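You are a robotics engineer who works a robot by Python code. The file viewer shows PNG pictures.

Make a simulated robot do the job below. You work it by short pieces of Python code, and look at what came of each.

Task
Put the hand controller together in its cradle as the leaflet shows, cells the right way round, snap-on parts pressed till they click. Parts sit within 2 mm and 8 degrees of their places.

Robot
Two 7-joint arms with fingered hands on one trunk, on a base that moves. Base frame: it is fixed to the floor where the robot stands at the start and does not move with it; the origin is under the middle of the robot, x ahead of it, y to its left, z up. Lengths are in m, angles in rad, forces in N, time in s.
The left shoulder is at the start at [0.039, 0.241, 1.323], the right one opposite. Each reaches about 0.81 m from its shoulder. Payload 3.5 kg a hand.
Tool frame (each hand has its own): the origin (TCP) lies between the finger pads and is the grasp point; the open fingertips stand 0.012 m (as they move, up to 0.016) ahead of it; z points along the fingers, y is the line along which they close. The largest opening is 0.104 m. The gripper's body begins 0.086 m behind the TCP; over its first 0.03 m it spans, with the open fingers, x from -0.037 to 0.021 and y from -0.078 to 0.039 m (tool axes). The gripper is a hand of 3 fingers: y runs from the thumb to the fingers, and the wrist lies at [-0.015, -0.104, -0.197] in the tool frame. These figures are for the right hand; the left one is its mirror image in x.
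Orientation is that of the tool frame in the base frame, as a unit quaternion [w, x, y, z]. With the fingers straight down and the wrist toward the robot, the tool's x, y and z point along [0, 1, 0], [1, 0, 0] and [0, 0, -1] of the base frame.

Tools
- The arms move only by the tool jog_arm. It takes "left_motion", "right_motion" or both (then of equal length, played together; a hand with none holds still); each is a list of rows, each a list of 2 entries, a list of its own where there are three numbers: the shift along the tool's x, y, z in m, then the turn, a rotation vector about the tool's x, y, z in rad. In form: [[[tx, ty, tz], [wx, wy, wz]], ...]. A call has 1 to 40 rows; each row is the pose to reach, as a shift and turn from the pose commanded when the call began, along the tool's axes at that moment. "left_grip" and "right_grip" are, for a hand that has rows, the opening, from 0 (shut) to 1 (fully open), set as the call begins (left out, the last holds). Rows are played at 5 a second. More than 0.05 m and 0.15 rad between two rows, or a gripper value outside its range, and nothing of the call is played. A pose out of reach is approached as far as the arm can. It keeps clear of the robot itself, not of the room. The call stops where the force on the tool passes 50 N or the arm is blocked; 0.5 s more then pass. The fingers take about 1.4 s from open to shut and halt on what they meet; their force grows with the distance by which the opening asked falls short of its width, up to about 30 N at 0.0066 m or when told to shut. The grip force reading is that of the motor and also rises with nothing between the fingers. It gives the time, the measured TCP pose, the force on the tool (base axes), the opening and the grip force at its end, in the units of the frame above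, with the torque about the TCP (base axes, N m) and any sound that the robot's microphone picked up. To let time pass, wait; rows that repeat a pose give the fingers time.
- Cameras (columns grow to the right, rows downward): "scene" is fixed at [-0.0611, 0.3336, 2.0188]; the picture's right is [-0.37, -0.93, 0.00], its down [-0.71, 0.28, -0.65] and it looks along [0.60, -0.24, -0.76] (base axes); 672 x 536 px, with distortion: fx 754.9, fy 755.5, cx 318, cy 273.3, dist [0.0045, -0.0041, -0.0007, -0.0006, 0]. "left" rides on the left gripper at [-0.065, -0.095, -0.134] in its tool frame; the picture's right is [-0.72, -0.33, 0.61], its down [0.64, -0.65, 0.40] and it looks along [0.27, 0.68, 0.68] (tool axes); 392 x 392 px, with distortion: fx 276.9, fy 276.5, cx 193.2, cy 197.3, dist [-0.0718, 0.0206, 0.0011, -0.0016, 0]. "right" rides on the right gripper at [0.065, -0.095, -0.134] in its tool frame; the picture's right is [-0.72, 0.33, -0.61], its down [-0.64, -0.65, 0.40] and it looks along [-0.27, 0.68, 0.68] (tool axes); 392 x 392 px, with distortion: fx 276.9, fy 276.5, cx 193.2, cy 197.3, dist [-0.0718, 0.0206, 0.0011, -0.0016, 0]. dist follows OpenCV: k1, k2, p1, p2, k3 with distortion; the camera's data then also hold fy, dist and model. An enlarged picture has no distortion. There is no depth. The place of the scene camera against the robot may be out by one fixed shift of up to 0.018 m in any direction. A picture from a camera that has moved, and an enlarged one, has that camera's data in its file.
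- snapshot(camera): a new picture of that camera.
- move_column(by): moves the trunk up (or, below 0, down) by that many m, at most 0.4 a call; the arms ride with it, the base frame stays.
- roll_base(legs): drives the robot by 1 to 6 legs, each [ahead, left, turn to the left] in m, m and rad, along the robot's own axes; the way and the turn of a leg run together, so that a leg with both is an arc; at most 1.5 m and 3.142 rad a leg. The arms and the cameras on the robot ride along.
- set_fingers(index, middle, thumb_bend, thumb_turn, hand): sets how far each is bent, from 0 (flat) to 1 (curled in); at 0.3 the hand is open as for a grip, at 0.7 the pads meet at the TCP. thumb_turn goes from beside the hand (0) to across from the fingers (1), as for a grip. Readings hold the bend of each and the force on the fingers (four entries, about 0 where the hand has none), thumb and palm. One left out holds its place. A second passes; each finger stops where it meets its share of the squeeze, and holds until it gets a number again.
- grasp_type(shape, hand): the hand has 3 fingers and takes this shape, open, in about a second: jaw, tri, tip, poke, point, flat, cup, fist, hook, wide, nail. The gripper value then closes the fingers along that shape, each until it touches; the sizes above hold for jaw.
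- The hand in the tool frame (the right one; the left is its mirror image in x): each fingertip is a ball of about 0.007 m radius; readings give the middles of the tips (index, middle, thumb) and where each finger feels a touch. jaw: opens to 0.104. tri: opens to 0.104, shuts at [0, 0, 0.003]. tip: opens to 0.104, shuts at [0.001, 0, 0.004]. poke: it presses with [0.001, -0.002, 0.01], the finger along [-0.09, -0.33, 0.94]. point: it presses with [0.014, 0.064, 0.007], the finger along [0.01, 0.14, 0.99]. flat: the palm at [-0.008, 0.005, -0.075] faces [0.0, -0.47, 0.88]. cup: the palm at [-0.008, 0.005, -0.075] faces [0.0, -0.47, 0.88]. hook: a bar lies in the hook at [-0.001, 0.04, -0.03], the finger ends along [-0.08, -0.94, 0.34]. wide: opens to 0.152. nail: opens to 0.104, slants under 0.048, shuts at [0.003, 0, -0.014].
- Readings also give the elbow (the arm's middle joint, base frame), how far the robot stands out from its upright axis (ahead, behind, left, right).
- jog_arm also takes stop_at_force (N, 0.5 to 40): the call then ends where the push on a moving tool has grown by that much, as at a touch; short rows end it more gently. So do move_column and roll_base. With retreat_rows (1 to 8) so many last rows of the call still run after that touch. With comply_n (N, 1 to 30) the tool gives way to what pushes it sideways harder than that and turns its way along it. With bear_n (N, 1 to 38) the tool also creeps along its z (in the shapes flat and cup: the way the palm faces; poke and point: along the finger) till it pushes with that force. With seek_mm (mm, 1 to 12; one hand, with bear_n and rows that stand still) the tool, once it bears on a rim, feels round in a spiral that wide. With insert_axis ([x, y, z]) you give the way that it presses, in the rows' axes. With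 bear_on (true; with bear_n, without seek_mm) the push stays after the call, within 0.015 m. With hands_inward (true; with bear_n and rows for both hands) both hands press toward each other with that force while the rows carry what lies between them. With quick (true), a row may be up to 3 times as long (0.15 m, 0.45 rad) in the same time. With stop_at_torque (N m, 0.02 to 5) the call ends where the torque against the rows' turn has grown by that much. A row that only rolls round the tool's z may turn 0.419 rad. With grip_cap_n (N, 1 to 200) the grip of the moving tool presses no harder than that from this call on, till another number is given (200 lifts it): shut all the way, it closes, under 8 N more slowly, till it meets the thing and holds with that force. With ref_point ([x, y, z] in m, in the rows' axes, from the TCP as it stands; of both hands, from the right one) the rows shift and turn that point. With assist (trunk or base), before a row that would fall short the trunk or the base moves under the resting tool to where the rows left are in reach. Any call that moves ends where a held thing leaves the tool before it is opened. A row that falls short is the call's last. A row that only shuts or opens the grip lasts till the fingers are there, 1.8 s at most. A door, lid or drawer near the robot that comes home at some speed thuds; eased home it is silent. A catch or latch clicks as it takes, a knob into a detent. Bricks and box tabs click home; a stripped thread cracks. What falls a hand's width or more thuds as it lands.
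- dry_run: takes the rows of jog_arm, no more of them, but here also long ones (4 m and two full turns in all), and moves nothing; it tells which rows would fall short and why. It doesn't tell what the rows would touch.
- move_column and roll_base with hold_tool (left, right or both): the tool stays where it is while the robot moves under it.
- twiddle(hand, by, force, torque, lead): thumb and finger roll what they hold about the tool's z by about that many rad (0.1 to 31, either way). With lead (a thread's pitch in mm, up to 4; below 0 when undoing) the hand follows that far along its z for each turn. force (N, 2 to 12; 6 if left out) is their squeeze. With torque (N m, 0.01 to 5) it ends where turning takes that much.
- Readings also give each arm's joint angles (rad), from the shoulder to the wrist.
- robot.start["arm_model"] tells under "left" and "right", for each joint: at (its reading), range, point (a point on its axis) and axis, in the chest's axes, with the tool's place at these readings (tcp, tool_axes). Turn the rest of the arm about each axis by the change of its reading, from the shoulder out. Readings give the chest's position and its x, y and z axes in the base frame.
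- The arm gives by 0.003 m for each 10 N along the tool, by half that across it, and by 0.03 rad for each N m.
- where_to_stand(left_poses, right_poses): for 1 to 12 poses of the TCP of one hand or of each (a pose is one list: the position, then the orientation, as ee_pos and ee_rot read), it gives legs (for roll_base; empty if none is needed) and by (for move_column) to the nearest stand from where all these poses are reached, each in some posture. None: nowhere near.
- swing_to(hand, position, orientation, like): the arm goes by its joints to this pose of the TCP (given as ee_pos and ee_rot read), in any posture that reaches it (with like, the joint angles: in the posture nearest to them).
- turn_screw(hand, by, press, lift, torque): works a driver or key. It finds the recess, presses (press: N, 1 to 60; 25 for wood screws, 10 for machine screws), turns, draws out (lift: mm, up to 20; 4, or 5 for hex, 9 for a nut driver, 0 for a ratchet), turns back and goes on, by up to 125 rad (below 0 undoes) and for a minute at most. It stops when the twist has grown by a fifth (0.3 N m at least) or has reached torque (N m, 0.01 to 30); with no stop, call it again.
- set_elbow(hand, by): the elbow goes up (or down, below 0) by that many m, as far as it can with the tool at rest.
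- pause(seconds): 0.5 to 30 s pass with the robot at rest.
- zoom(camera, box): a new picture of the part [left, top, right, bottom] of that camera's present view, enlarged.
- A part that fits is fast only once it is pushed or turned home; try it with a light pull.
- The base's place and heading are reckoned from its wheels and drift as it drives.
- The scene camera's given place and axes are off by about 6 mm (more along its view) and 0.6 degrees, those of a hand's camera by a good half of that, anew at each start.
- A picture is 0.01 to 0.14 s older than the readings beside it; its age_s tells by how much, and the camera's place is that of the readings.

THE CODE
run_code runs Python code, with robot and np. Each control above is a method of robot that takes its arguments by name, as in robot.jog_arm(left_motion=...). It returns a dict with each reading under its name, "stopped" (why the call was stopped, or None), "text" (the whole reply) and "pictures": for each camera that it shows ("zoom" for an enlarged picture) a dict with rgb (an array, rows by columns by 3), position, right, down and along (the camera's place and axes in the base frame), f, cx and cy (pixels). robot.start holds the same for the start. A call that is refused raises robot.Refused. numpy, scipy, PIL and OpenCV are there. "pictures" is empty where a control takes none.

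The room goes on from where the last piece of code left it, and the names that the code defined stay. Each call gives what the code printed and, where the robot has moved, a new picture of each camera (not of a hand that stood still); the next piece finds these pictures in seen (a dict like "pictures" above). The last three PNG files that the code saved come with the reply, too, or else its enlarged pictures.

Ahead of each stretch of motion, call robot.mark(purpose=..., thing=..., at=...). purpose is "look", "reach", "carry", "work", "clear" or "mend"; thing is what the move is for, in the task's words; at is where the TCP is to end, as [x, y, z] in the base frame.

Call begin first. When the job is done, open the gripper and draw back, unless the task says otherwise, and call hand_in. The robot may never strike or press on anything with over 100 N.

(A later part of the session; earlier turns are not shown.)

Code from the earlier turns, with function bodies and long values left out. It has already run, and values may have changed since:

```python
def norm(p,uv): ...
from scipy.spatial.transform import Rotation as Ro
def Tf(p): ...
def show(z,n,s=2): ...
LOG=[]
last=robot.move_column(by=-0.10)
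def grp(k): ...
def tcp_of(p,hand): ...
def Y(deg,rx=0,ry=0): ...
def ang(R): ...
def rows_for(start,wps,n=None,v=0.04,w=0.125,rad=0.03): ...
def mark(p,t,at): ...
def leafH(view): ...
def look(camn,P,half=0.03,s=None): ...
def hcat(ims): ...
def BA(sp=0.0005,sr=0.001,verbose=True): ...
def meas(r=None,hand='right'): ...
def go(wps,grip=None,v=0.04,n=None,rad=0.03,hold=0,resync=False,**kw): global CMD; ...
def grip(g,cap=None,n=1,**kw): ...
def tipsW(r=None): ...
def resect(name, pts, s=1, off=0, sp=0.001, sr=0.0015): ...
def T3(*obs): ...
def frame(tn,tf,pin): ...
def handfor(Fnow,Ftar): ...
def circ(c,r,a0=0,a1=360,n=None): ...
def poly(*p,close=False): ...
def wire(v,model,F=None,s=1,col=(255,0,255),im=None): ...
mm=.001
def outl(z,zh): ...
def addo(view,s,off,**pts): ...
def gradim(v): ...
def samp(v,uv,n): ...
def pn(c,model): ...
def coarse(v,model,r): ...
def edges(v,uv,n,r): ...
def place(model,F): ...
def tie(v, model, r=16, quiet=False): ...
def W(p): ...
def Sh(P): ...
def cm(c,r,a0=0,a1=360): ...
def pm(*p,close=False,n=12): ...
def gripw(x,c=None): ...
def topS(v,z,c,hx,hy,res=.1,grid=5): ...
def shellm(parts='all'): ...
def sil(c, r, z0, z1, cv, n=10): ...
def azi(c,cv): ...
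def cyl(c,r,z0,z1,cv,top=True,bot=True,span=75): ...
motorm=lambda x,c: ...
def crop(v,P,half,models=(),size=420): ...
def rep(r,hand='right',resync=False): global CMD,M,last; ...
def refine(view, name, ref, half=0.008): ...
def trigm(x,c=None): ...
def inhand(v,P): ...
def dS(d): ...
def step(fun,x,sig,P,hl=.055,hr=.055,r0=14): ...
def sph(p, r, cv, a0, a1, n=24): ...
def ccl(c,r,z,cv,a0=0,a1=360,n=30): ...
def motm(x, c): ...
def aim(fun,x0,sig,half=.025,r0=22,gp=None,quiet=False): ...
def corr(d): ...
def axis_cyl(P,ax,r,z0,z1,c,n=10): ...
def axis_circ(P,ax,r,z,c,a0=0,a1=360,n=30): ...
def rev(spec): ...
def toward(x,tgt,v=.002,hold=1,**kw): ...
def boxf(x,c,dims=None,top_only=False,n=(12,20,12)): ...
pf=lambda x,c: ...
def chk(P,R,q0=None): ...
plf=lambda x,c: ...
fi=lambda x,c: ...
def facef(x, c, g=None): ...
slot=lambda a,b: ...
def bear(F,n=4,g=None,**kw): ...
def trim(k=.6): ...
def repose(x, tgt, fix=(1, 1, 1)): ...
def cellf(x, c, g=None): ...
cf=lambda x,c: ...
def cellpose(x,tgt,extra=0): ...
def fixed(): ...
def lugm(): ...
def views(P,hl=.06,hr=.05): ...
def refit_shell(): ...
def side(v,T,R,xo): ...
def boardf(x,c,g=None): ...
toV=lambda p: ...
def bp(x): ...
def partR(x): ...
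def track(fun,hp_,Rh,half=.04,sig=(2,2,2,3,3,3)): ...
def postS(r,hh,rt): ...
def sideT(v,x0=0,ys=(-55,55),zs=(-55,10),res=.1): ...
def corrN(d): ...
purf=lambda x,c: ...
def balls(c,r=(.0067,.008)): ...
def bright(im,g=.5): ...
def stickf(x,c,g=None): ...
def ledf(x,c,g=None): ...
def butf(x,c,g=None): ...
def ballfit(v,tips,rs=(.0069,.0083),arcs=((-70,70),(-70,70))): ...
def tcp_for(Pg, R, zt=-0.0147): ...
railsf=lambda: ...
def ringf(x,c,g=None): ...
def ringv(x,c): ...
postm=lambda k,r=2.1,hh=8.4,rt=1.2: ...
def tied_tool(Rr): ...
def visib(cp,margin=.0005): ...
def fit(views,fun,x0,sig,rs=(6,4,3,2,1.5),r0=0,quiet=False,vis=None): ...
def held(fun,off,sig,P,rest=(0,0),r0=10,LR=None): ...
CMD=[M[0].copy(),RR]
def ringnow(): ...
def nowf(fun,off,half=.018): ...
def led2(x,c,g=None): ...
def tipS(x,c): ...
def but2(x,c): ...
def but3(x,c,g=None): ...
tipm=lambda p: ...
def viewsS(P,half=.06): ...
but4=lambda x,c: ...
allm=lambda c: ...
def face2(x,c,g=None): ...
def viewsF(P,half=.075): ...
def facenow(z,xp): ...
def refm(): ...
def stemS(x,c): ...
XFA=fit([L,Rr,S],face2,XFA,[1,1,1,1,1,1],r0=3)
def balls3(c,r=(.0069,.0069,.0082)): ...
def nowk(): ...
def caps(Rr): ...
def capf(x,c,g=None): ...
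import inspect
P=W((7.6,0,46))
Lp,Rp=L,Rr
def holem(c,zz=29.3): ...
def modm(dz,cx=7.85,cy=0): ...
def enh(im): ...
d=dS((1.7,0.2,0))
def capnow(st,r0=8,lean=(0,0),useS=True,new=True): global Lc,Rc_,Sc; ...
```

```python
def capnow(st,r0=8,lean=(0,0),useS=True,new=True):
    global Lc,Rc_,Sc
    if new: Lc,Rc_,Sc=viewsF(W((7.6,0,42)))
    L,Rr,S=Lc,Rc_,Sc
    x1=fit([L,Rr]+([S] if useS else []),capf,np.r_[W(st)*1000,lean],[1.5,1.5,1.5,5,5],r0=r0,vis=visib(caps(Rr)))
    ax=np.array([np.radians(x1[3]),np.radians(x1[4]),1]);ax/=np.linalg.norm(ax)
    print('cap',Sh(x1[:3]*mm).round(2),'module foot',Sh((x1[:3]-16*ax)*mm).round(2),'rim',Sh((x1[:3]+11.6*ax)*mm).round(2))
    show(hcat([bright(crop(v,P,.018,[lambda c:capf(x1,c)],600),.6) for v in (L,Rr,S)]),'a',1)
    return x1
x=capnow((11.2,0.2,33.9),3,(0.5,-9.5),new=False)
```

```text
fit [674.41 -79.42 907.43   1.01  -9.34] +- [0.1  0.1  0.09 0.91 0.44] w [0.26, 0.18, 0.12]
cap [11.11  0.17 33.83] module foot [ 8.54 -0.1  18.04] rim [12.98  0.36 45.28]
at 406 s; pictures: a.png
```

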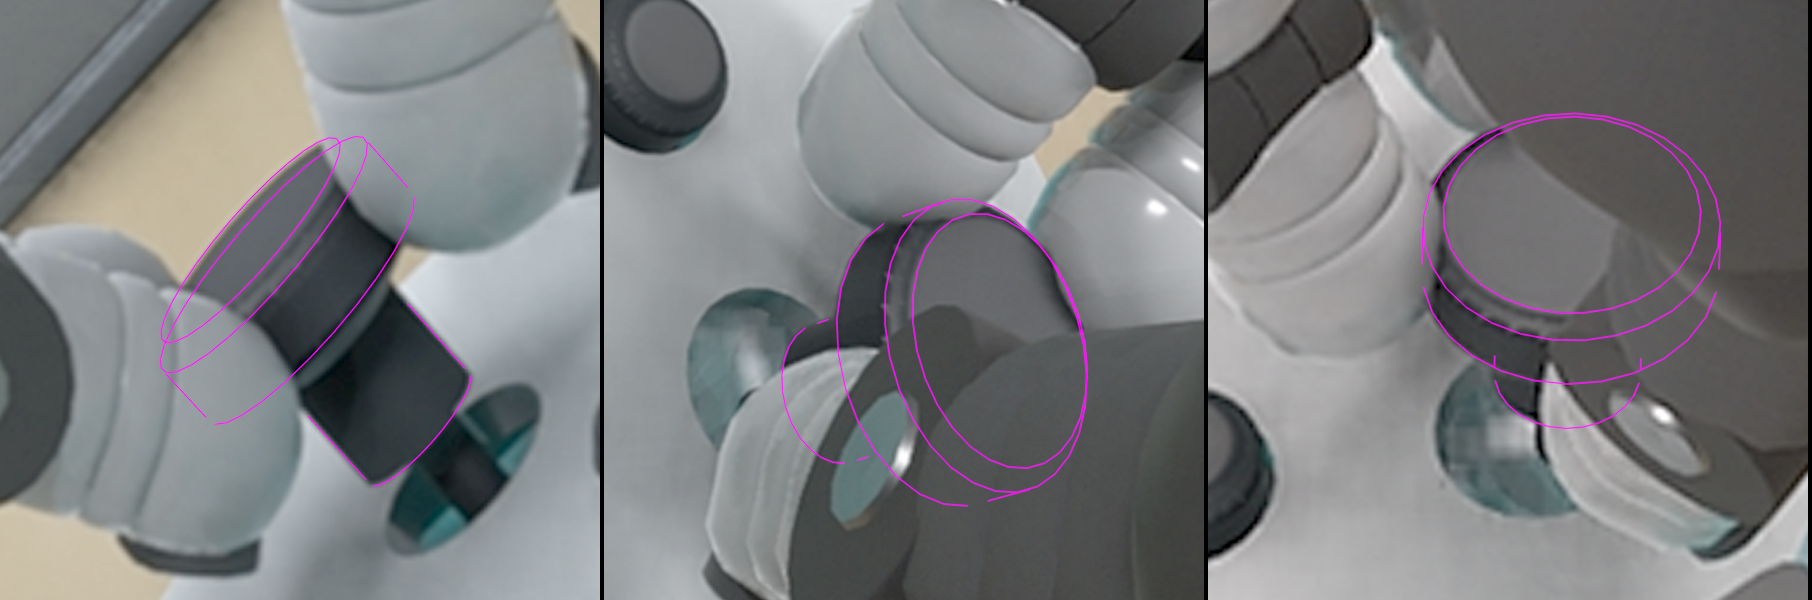

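```python
d=dS((-5.2,-0.1,0))
go([(CMD[0]+d*.6+[0,0,-.0008],CMD[1]),(CMD[0]+d+[0,0,-.002],CMD[1])],n=4,rad=.0005,hold=1,stop_at_force=3.0)
print(last['stopped'])
x=capnow((8.6,0.1,33.8),8,(0,-2))
```

```text
t 407.4 meas [672.6, -75.2, 923.7] [-0.2, -3.2, 0.1] cmd [673.0, -74.6, 926.5] F [-0.7, 1.6, -0.8] open 0.0087 grip 5.5 [2.8, 3.3, 0.0, 0.0, 5.4, 0.0]
   tips [[5.6, 10.0, 3.9], [-12.4, 12.7, 3.2], [-0.2, -13.6, 2.6]] touch [[1.6, 6.9, 3.5], [-9.3, 8.6, 3.7], [-1.1, -6.6, 4.5]] q [1.56, 0.11, -1.81, 1.82, 0.71, -1.57, 1.91]
None
tie left [ 1. -1.] q 0.75 d [ 0.2  1.3 -0.2 -1.3  1.   1.8] rms 0.43
tie right [1. 2.] q 0.72 d [ 0.4  0.3  0.2 -1.7 -0.6  1.5] rms 0.46
tie scene [ 1. -1.] q 0.79 d [ 0.1  0.5  0.  -0.1  0.1  0.3] rms 0.44
fit [674.29 -76.89 907.96  -0.37  -4.82] +- [0.1  0.13 0.09 0.94 0.47] w [0.31, 0.14, 0.08]
cap [ 8.58  0.06 34.36] module foot [ 7.24  0.17 18.42] rim [ 9.55 -0.02 45.92]
at 408 s; pictures: scene, a.png
```

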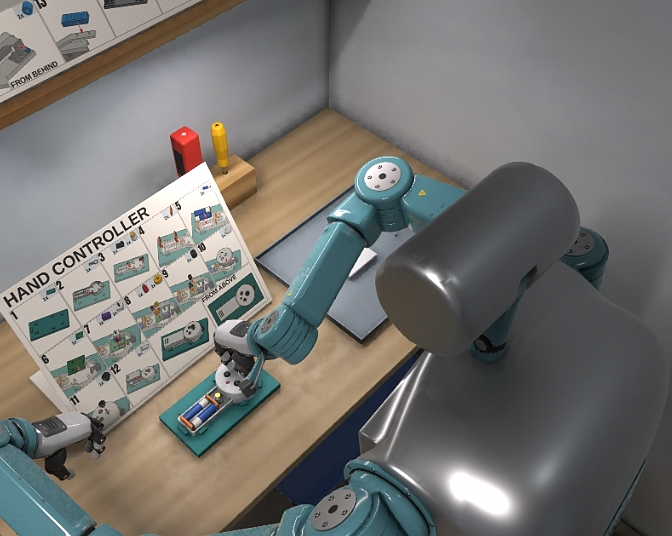

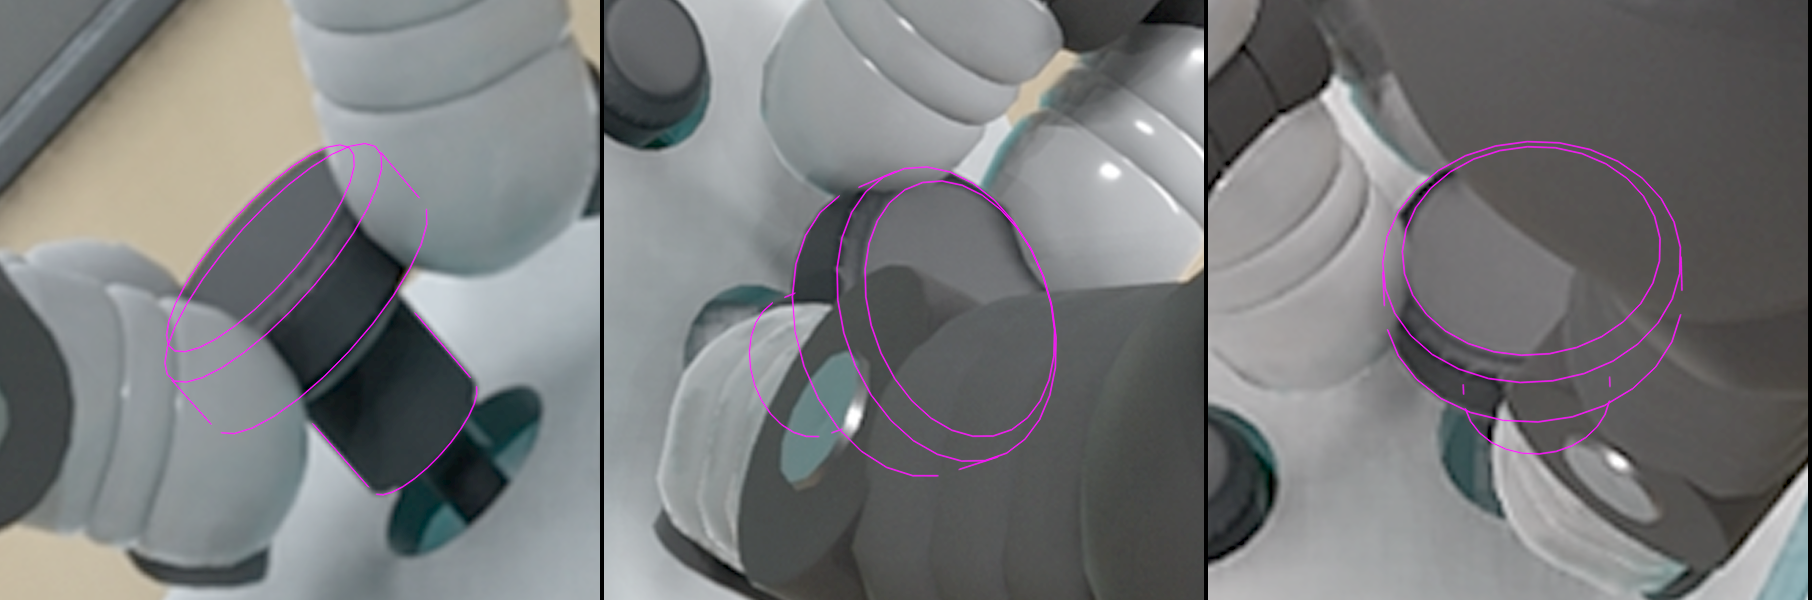

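```python
d=dS((-1.3,0.1,0))
go([(CMD[0]+d+[0,0,.0018],CMD[1])],n=3,hold=2,stop_at_force=2.0)
print(last['stopped'])
x=capnow((8.2,0.1,34.9),6,(0,-1))
Pm=W((-8,0,31))
show(hcat([bright(crop(v,Pm,.024,[lambda c:face2(XFA,c)],600),.6) for v in (Rp,Rc_)]),'b',1)
```

```text
t 408.9 meas [673.1, -74.2, 925.3] [-0.2, -3.2, 0.1] cmd [673.0, -73.3, 928.3] F [-0.0, -0.0, -0.7] open 0.0094 grip 6.2 [3.2, 4.1, 0.0, 0.1, 6.0, 0.0]
   tips [[5.6, 10.0, 3.9], [-10.7, 13.2, 4.0], [1.5, -11.7, 2.7]] touch [[2.7, 7.3, 3.7], [-9.5, 9.0, 4.0], [-0.8, -7.4, 2.8]] q [1.56, 0.11, -1.81, 1.82, 0.72, -1.57, 1.91]
None
tie left [-2. -3.] q 0.68 d [ 0.2 -0.7  0.   3.6  0.4  1.4] rms 0.48
tie right [ 4. -2.] q 0.68 d [ 1.  -0.1 -1.1  2.5 -2.  -3.7] rms 0.44
tie scene [ 1. -1.] q 0.79 d [ 0.5  0.1 -1.2  0.2 -0.  -0.3] rms 0.46
fit [674.45 -76.88 908.31   0.84  -2.05] +- [0.12 0.26 0.12 1.39 0.75] w [0.22, 0.06, 0.06]
cap [ 8.57  0.22 34.71] module foot [ 8.   -0.01 18.73] rim [ 8.99  0.39 46.31]
at 409 s; pictures: scene, a.png, b.png
```

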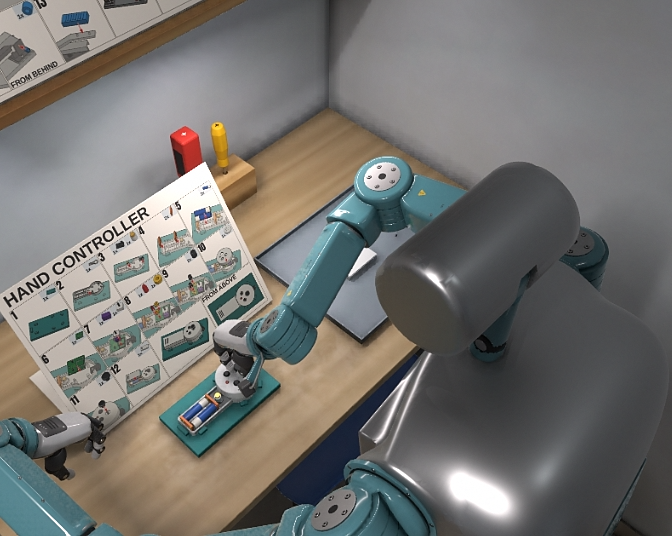

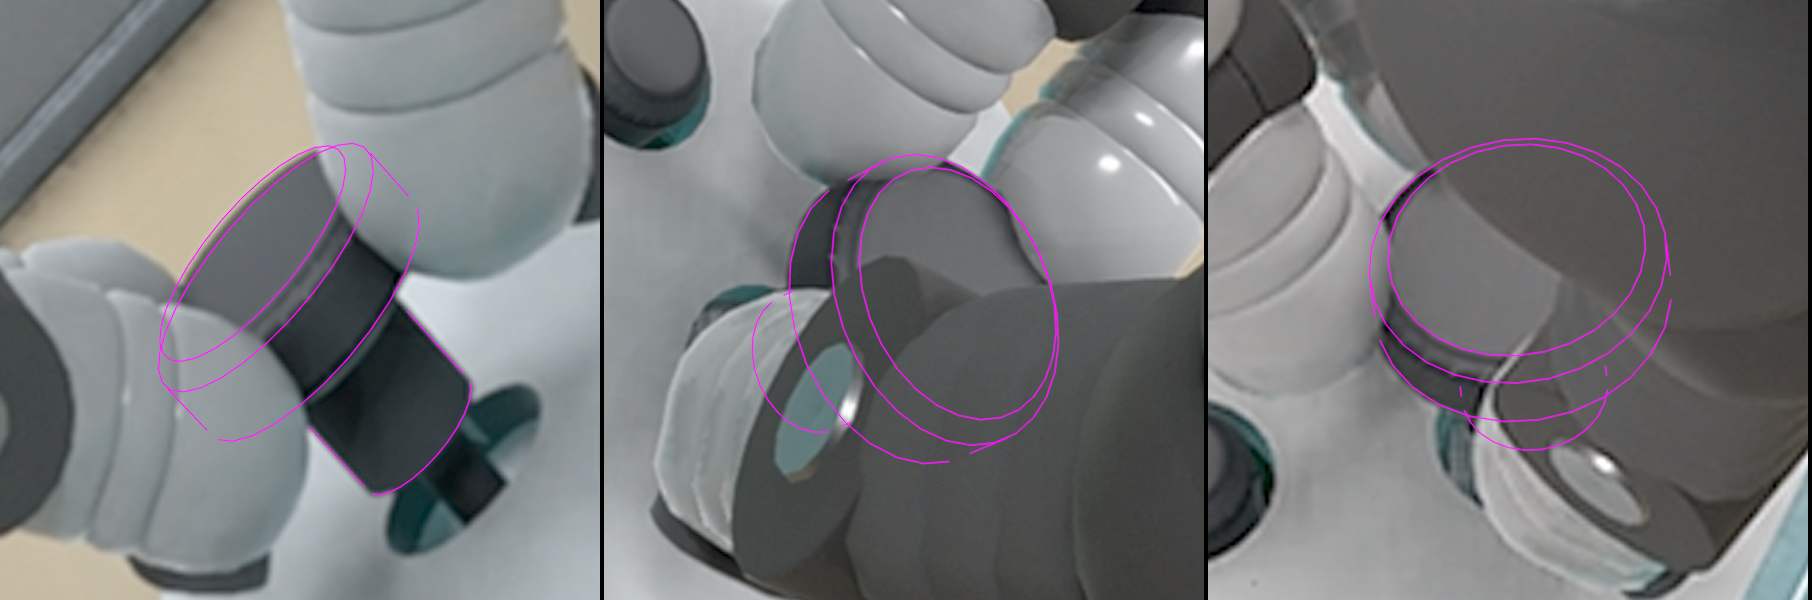

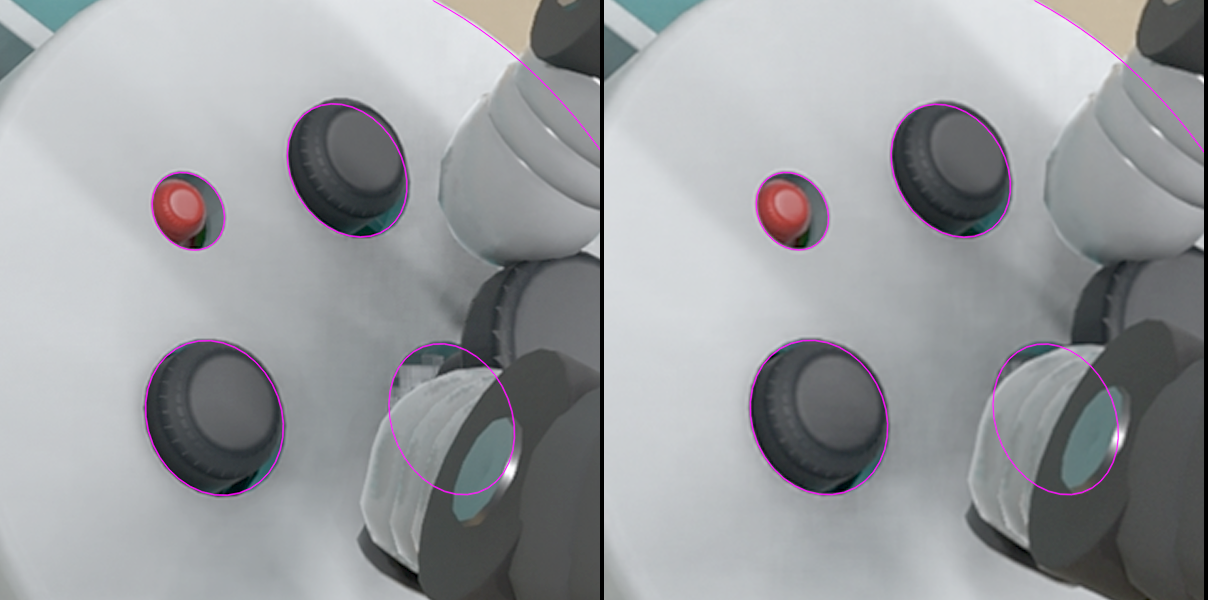

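```python
d=dS((-0.9,0.0,0))
go([(CMD[0]+d*.7+[0,0,-.0015],CMD[1]),(CMD[0]+d+[0,0,-.0042],CMD[1])],n=5,rad=.0005,hold=1,stop_at_force=3.0)
print(last['stopped'],last['right_wrist_force'])
x=capnow((8.0,0.1,33.5),8,(0,-1))
```

```text
t 410.2 meas [673.8, -72.9, 922.1] [-0.2, -3.2, 0.1] cmd [673.0, -72.4, 924.1] F [0.3, -0.8, 1.3] open 0.0096 grip 6.5 [3.2, 4.6, 0.0, 0.1, 6.3, 0.0]
   tips [[5.6, 10.0, 3.9], [-11.1, 14.2, 3.8], [1.5, -11.7, 2.7]] touch [[2.2, 6.7, 4.7], [-9.4, 10.0, 3.7], [-0.8, -7.5, 4.0]] q [1.56, 0.1, -1.81, 1.8, 0.71, -1.57, 1.91]
None [0.6, -0.6, 1.3]
tie left [0. 1.] q 0.74 d [ 0.6  1.1 -0.1 -1.5 -0.3 -1.7] rms 0.44
tie right [ 1. -2.] q 0.69 d [-0.4 -0.4  0.5 -0.8 -1.7 -1.1] rms 0.44
tie scene [-1.  0.] q 0.78 d [-0.2 -0.  -0.1  0.1 -0.  -0.2] rms 0.43
fit [674.34 -75.83 907.61   0.54  -1.32] +- [0.14 0.26 0.11 1.27 0.73] w [0.2, 0.06, 0.08]
cap [ 7.52  0.12 34.01] module foot [ 7.15 -0.03 18.02] rim [ 7.78  0.23 45.61]
at 410 s; pictures: scene, a.png
```

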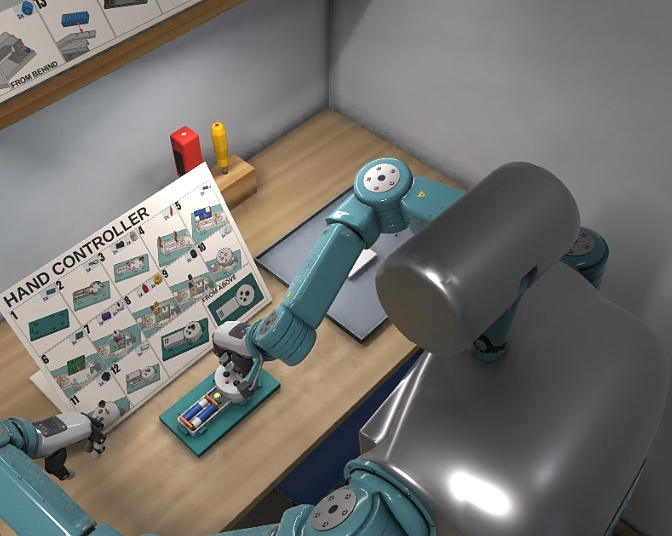

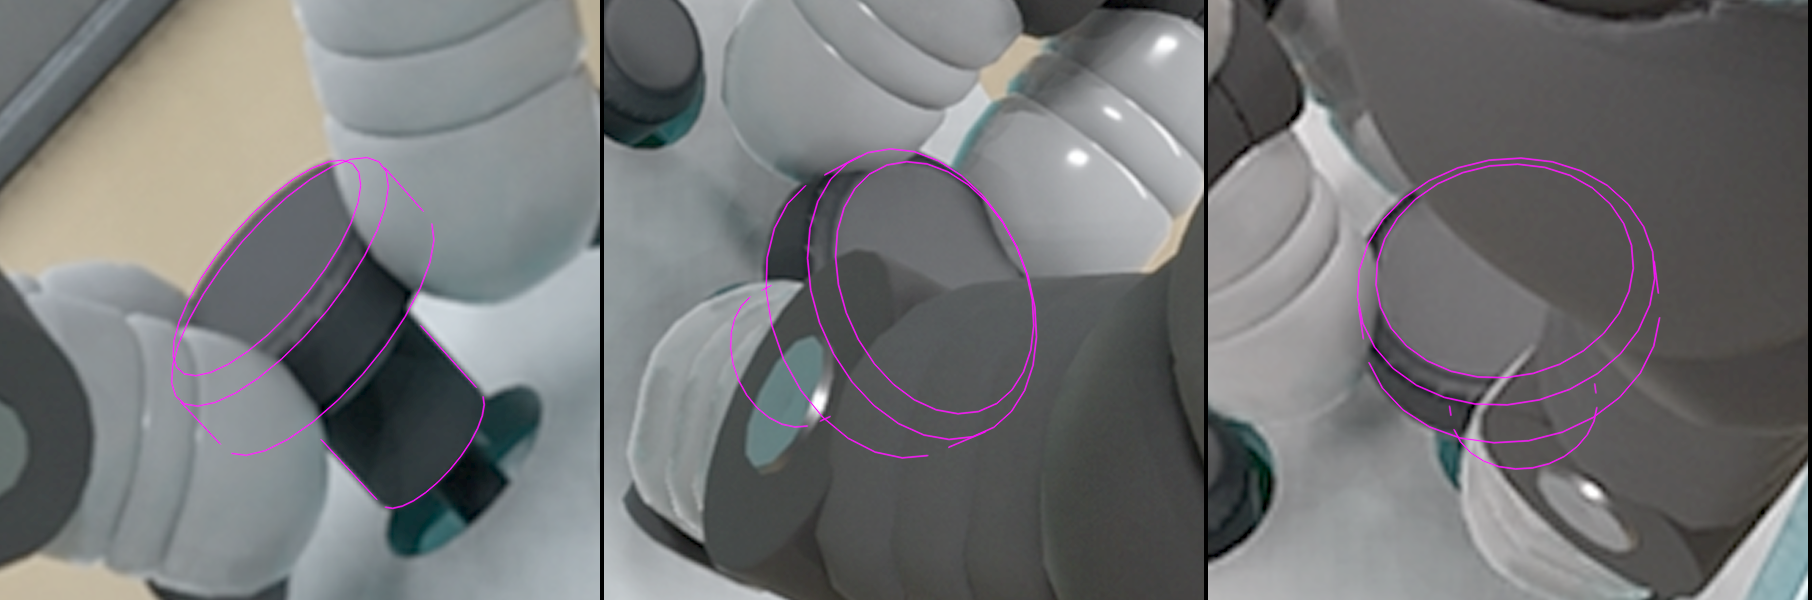

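```python
row=[[-.0005,0,0],[0,0,0]]
r=rep(robot.jog_arm(right_motion=[row]*7,bear_n=6));CMD[0]=M[0]+[0,0,-.0003*6]
print(last['right_wrist_force'])
x=capnow((7.9,0.1,32.6),8,(0,0))
```

```text
t 411.9 meas [673.4, -72.2, 920.5] [-0.2, -3.4, 0.2] cmd [673.0, -72.4, 924.1] F [-0.3, -0.3, 3.9] open 0.01 grip 5.7 [3.3, 5.0, 0.0, 0.0, 7.1, 0.0]
   tips [[5.6, 10.0, 3.9], [-11.5, 12.8, 3.0], [-0.1, -12.4, 3.4]] touch [[2.2, 6.8, 3.1], [-9.1, 9.1, 2.8], [-0.6, -7.3, 2.8]] q [1.55, 0.1, -1.81, 1.8, 0.7, -1.57, 1.91]
[-1.6, -0.3, 6.1]
tie left [0. 1.] q 0.73 d [ 0.7  0.8 -0.1 -1.4 -0.1 -1.9] rms 0.42
tie right [ 3. -4.] q 0.64 d [ 0.5  0.4 -1.7 -0.6 -0.4  0.3] rms 0.44
tie scene [-1. -1.] q 0.78 d [-0.2 -0.  -0.1  0.1 -0.  -0.2] rms 0.44
fit [674.35 -75.73 905.86  -0.08   0.86] +- [0.15 0.22 0.1  1.06 0.65] w [0.21, 0.09, 0.1]
cap [ 7.42  0.13 32.26] module foot [ 7.66  0.15 16.26] rim [ 7.24  0.11 43.86]
at 412 s; pictures: scene, a.png
```

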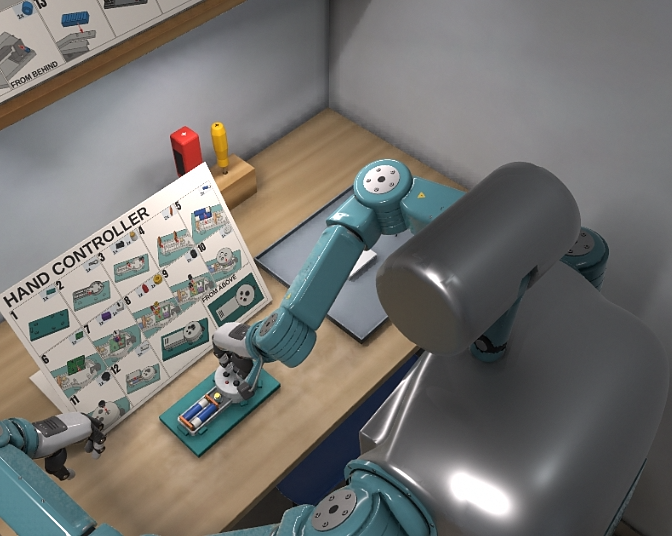

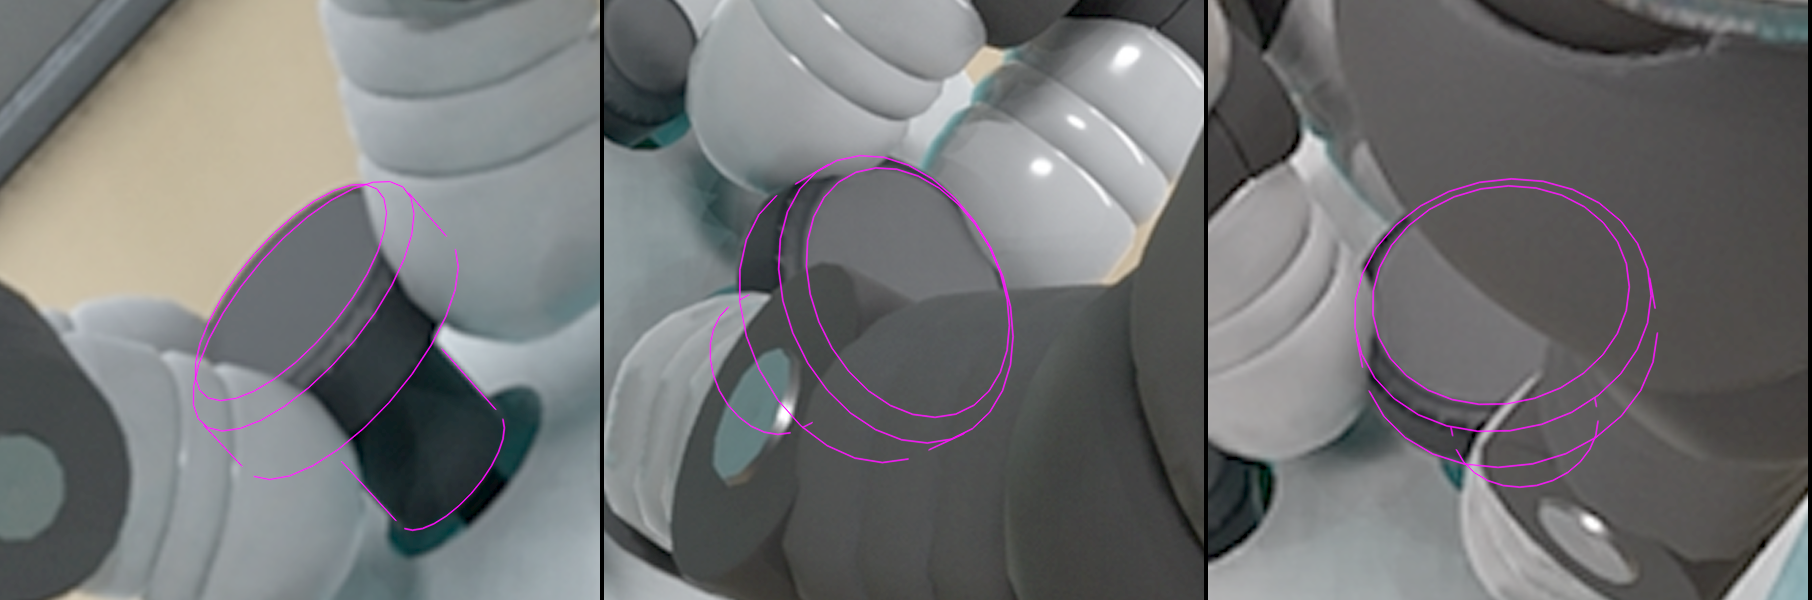

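```python
CMD[0]=M[0].copy()+[0,-.0004,0.0005]
go([(CMD[0]+[0,0,.002],CMD[1])],grip=0.26,n=2,hold=1)
L,Rr=views(W((7.6,0,45)),.055,.055)
x=fit([L,Rr],capf,np.r_[W((7.7,0,32.7))*1000,0,0],[1.5,1.5,1.5,3,3],r0=6,vis=visib(caps(Rr)));print(Sh(x[:3]*mm))
show(hcat([crop(v,P,.03,[lambda c:capf(x,c)],700) for v in (L,Rr)]),'a',1)
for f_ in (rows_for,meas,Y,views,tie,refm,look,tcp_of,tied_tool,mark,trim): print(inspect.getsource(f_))
print(meas(last,'left'))
```

```text
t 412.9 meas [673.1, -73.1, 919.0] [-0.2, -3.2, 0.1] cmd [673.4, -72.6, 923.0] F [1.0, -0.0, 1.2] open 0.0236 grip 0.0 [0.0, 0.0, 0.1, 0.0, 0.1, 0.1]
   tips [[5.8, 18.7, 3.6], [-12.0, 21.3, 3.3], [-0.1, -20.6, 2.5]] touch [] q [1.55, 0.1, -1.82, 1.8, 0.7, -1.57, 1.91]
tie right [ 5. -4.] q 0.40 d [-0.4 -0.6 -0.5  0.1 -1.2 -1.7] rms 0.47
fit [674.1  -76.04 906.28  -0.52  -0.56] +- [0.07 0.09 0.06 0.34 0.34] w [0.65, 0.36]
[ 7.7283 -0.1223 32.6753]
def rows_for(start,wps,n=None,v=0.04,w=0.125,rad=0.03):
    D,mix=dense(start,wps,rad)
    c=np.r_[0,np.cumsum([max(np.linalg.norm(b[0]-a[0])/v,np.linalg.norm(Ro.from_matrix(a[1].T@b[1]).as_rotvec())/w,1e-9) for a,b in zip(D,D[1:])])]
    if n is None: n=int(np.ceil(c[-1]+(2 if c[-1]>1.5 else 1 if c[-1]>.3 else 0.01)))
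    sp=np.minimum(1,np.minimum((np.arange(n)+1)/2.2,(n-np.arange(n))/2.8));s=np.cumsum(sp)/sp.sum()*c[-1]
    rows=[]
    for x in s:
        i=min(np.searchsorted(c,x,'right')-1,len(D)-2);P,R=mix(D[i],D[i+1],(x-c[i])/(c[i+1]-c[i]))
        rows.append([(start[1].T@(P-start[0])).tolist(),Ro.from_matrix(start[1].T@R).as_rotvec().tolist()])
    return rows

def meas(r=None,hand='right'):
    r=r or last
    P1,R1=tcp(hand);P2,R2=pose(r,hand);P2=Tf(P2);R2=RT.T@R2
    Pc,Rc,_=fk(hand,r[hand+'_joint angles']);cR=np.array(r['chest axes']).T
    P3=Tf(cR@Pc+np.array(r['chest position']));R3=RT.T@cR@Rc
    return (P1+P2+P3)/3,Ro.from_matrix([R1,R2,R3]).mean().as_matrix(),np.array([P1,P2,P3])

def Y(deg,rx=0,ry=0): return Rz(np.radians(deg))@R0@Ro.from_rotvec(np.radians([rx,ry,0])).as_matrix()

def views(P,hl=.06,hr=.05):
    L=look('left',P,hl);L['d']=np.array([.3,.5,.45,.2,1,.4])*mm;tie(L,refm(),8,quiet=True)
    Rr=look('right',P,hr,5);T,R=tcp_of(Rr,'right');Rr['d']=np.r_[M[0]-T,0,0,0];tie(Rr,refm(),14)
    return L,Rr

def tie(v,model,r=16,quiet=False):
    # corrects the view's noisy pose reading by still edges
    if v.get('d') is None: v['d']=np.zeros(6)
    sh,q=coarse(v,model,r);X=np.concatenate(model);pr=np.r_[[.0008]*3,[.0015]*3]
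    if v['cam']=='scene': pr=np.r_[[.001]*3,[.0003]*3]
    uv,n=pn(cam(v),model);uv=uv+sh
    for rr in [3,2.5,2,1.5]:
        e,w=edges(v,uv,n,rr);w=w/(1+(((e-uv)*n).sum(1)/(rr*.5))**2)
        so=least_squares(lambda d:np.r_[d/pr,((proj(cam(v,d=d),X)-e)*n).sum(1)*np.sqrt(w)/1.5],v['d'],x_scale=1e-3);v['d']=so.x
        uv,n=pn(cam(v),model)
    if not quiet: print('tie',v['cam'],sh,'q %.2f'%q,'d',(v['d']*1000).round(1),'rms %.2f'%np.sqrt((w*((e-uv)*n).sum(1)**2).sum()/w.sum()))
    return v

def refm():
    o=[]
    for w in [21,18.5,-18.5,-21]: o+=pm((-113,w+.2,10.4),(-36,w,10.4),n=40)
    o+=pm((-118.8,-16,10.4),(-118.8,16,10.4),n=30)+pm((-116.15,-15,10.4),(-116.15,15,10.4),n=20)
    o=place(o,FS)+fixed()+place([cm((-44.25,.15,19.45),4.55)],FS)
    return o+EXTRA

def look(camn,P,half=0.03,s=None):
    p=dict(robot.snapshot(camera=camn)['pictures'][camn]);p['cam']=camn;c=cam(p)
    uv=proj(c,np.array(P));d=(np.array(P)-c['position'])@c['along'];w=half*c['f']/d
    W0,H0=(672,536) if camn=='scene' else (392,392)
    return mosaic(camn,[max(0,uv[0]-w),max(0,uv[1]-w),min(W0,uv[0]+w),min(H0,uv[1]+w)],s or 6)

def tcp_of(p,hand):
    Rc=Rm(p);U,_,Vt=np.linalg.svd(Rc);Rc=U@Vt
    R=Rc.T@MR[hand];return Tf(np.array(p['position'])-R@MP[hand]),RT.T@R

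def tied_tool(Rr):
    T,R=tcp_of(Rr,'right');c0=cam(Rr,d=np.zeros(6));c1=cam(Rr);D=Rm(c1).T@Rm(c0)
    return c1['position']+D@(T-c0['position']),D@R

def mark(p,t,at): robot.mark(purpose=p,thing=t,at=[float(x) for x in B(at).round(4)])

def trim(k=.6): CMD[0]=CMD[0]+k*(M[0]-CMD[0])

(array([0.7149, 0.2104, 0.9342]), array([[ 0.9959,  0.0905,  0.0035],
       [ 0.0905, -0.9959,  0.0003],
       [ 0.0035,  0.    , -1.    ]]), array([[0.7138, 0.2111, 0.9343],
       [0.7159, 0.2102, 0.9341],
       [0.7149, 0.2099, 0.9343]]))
at 413 s; pictures: scene, right, a.png
```

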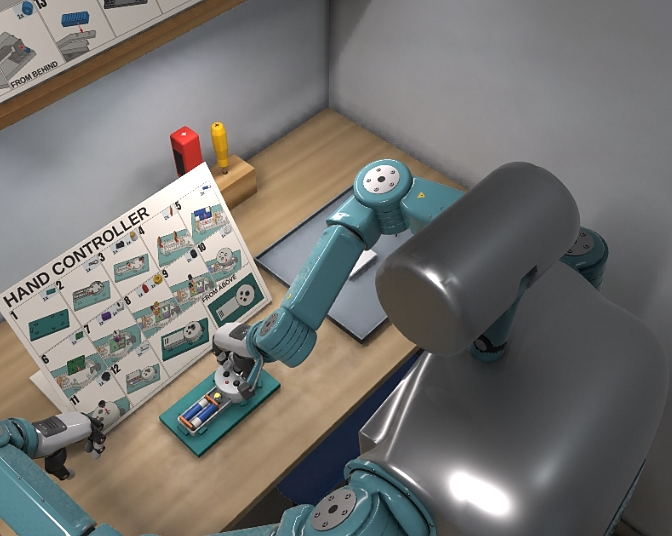

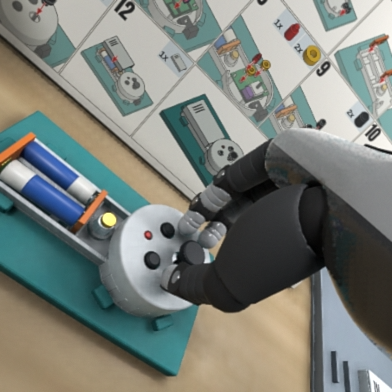

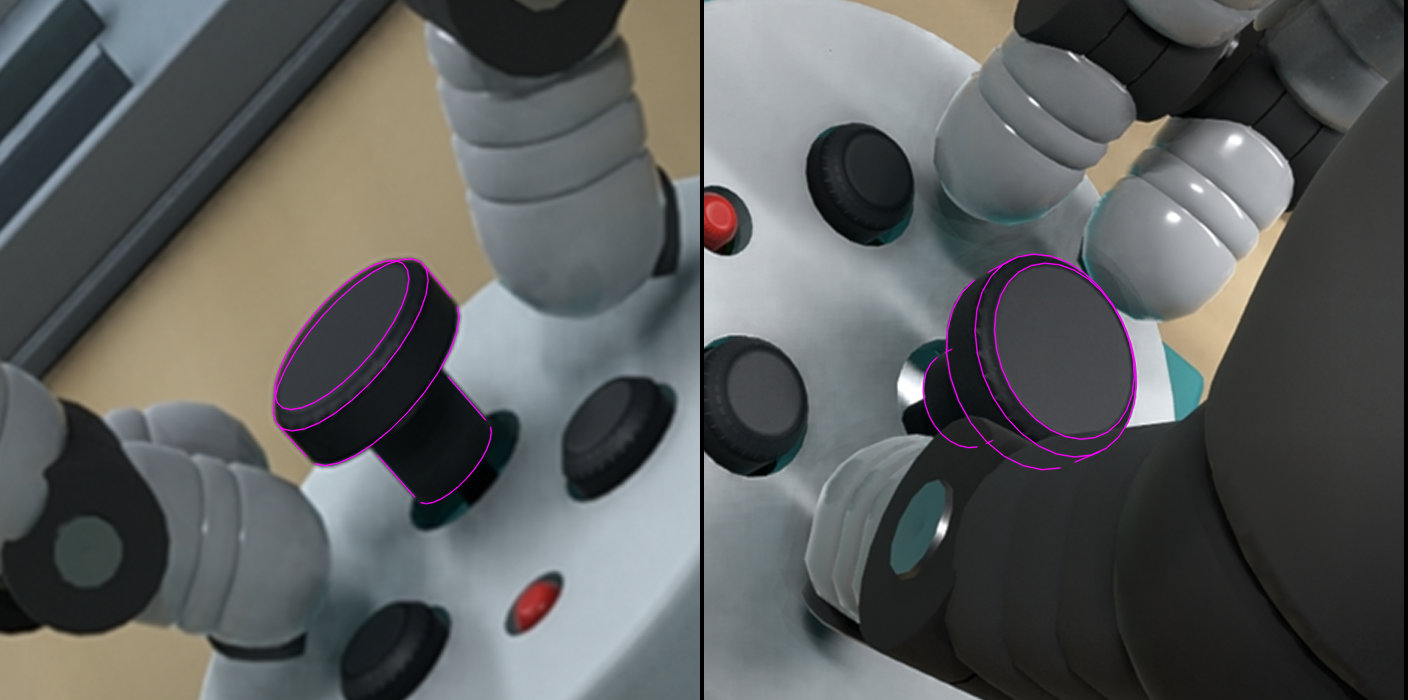

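```python
PL0,RL0,_=meas(last,'left');CMDL=[PL0.copy(),RL0.copy()];PARK=[PL0.copy(),RL0.copy()]
fdir=np.array([.09,-.33,.94]);fdir/=np.linalg.norm(fdir);fpt=np.array([-.001,-.002,.010])
ax_=np.cross(fdir,[0,0,1]);Rf_=Ro.from_rotvec(ax_/np.linalg.norm(ax_)*np.arccos(fdir[2])).as_matrix()
RLh=Y(-85)@Rf_
print(RLh@fdir, ang(RLh))
PLh=W((-58.0,0,20.3))-RLh@fpt
print(PLh)
Rg2=Y(0,-1);PGp=W((-0.77,-0.22,28.5))-Rg2@np.array([-.0015,.0003,0])
wl=[(PLh+[0,0.05,.035],RLh),(PLh+[0,0,.012],RLh)]
rl=rows_for(CMDL,wl,v=.035,rad=.02);n=len(rl)
wr=[(CMD[0]+[0,0.001,.006],CMD[1]),(PGp+[0,0,.024],Rg2)]
rr=rows_for(CMD,wr,n=n,rad=.003)
print(n,PGp,CMD[0])
r=robot.dry_run(left_motion=rl,right_motion=rr);print(r['text'])
rl2=rows_for(CMDL,wl+[(PLh+[0,0,-.003],RLh)],v=.035,rad=.01);rr2=rows_for(CMD,wr+[(PGp,Rg2)],n=len(rl2),rad=.003)
r=robot.dry_run(left_motion=rl2,right_motion=rr2);print(r['text'])
```

```text
[-0. -0. -1.] [-85.   -19.29  -5.26]
[ 0.6757 -0.0088  0.9039]
9 [ 0.6737 -0.066   0.9021] [ 0.6734 -0.0726  0.923 ]
every row is in reach
left fingertips at the last pose, as now bent (base frame): [[0.625, 0.25, 0.92], [0.64, 0.258, 0.92], [0.608, 0.291, 0.906]]
right fingertips at the last pose, as now bent (base frame): [[0.656, 0.232, 0.919], [0.665, 0.217, 0.92], [0.623, 0.211, 0.92]]
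every row is in reach
left fingertips at the last pose, as now bent (base frame): [[0.625, 0.25, 0.905], [0.64, 0.258, 0.905], [0.608, 0.291, 0.891]]
right fingertips at the last pose, as now bent (base frame): [[0.656, 0.232, 0.895], [0.665, 0.217, 0.896], [0.623, 0.211, 0.896]]
at 413 s; pictures: scene
```

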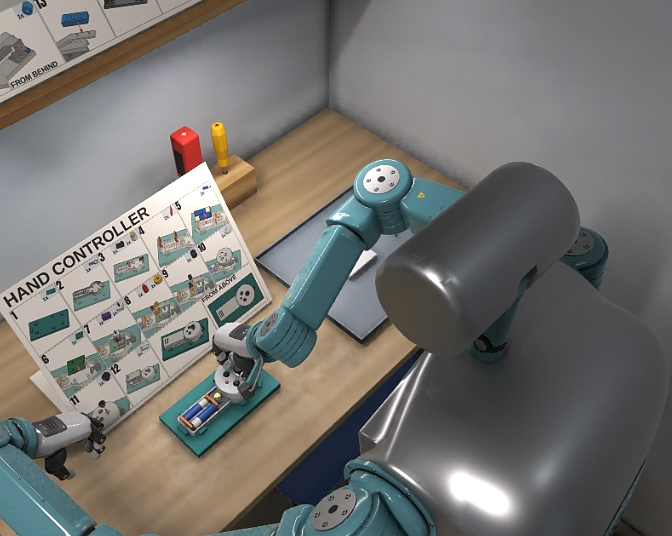

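```python
mark('mend','face plate',PGp)
o=np.array([0.0003,0,.0028])
wr=[(CMD[0]+[0,0,.006],CMD[1]),(np.r_[PGp[:2]+o[:2],CMD[0][2]+.006],Rg2)]
r1=rows_for(CMD,wr,n=5,rad=.003)
r2=rows_for(CMD,wr+[(PGp+o,Rg2)],n=11,rad=.004)
go(wr+[(PGp+o,Rg2)],grip=.86,n=11,rad=.004,hold=1,stop_at_force=None) if False else go(wr+[(PGp+o,Rg2)],grip=.86,n=11,rad=.004,hold=1)
L,Rr,S=viewsF(W((0,0,28)))
xf=fit([L,Rr],face2,XFA,[1,1,1,2,2,2],r0=6,vis=visib(caps(Rr)));print(Sh(xf[:3]*mm))
T,R=tied_tool(Rr);print('plate top in hand',(R.T@(xf[:3]*mm-T)*1000).round(2))
show(hcat([crop(v,W((0,0,28)),.065,[lambda c:face2(xf,c)],700) for v in (L,Rr)]),'a',1)
```

```text
t 415.4 meas [674.5, -65.5, 900.9] [-0.1, -1.0, -0.2] cmd [674.0, -66.0, 904.9] F [-0.1, -0.5, 0.4] open 0.0903 grip 0.0 [0.0, 0.0, 0.1, 0.1, 0.0, 0.1]
   tips [[5.6, 51.6, 4.2], [-10.7, 52.1, 3.9], [0.7, -52.6, 2.5]] touch [] q [1.51, 0.08, -1.81, 1.72, 0.71, -1.53, 1.87]
tie left [0. 1.] q 0.86 d [ 0.7  1.   0.1 -0.8 -0.3 -2.1] rms 0.43
tie right [ 5. -3.] q 0.73 d [ 0.9  0.1 -0.7  0.6 -1.4 -2.2] rms 0.50
tie scene [0. 0.] q 0.78 d [-0.1 -0.1 -0.3  0.1 -0.  -0.2] rms 0.41
fit [673.98 -67.6  904.92  -0.86   0.11  -0.09] +- [0.04 0.04 0.04 0.14 0.09 0.09] w [0.67, 0.5]
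[-0.7171 -0.2003 31.3199]
plate top in hand [-2.37 -0.18 -5.29]
at 415 s; pictures: scene, right, a.png
```

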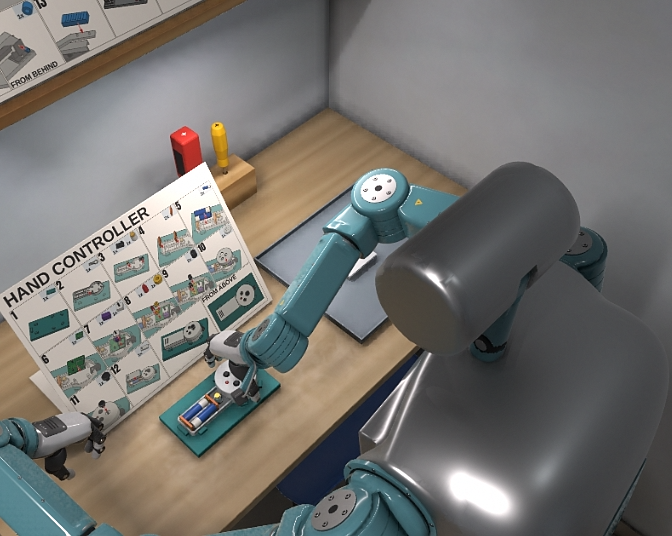

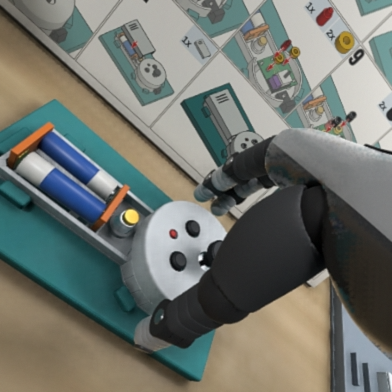

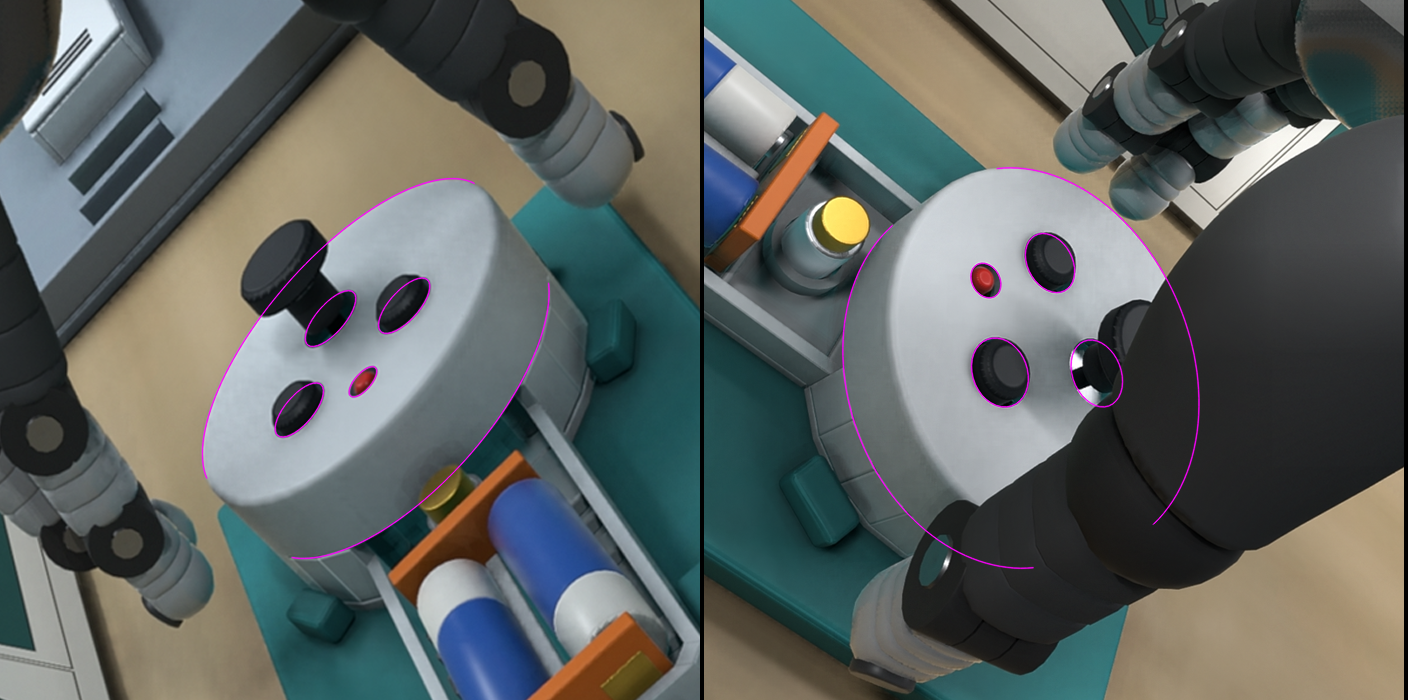

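```python
def repL(r,resync=False):
    global last,ML,M,CMDL
    last=r;LOG.append(r);P_,R_,_=meas(r,'left');ML=(P_,R_);M=meas(r,'right')[:2]
    if resync: CMDL=[P_,R_]
    f=lambda a,k=1:np.round(np.array(a,float),k).tolist()
    print('t',r['t'],'L meas',f(P_*1000),f(ang(R_)),'cmd',f(CMDL[0]*1000),'F',f(Tf(r.get('left_mean force',r['left_wrist_force']))),f(r['left_finger forces']),'| R',f(M[0]*1000),f(Tf(r['right_wrist_force'])))
    print('   tips',f(np.array(r['left_fingertips'])*1000),'touch',[None if t is None else f(np.array(t)*1000) for t in r.get('left_touch',[])])
    std=('t:','left_','right_','trunk tr','robot x','stands out','chest ','left joints','right joints')
    for l in r['text'].split('\n'):
        if not l.startswith(std): print('   >>',l)
    return r
def goL(wps,v=.035,n=None,rad=.02,hold=0,right=None,**kw):
    global CMDL,CMD
    rows=rows_for(CMDL,wps,n=n,v=v,rad=rad);rows+=[rows[-1]]*hold;a={'left_motion':rows}
    if right is not None:
        rr=rows_for(CMD,right,n=len(rows)-hold,rad=.002);a['right_motion']=rr+[rr[-1]]*hold
    r=robot.jog_arm(**a,**kw);CMDL=[np.array(wps[-1][0],float),wps[-1][1]]
    if right is not None: CMD=[np.array(right[-1][0],float),right[-1][1]]
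    return repL(r,resync=bool(r['stopped']))
mark('mend','lower shell',PLh)
repL(robot.grasp_type(shape='poke',hand='left'))
goL([(PLh+[0,0.05,.035],RLh),(PLh+[0,0,.011],RLh)],hold=1,right=[(CMD[0]+[0,-.0012,.0005],CMD[1])])
Pc1=W((-58,0,24))
L,Rr,S=viewsF(Pc1,.05)
show(hcat([crop(v,Pc1,.035,[lambda c:fixed()],600) for v in (L,Rr,S)]),'a',1)
```

```text
t 417.0 L meas [714.9, 210.4, 934.1] [-84.8, -0.0, 0.2] cmd [714.9, 210.4, 934.2] F [-0.1, 0.0, 0.1] [0.0, 0.1, 0.0, 0.1, 0.1, 0.0] | R [674.7, -65.8, 901.1] [0.0, -0.2, 0.7]
   tips [[-1.6, 2.4, 4.0], [9.7, -4.2, -44.0], [-13.2, 1.1, -36.2]] touch []
t 419.4 L meas [676.4, -8.8, 913.4] [-84.9, -19.3, -5.4] cmd [675.7, -8.8, 914.9] F [-0.3, -0.3, -0.1] [0.0, 0.1, 0.0, 0.0, 0.0, 0.0] | R [673.6, -68.0, 902.0] [-0.9, 0.1, 0.1]
   tips [[-2.1, 0.9, 2.5], [8.7, -3.6, -46.6], [-5.9, -2.9, -40.7]] touch []
tie left [-4. -3.] q 0.26 d [ 0.7  1.5 -0.2  0.7 -0.4 -2.5] rms 0.63
tie right [5. 0.] q 0.78 d [ 1.6  1.2 -1.1  0.  -0.3 -1.2] rms 0.54
tie scene [-1.  0.] q 0.70 d [ 0.3 -0.2 -0.7  0.1 -0.  -0.2] rms 0.45
at 419 s; pictures: scene, left, a.png
```

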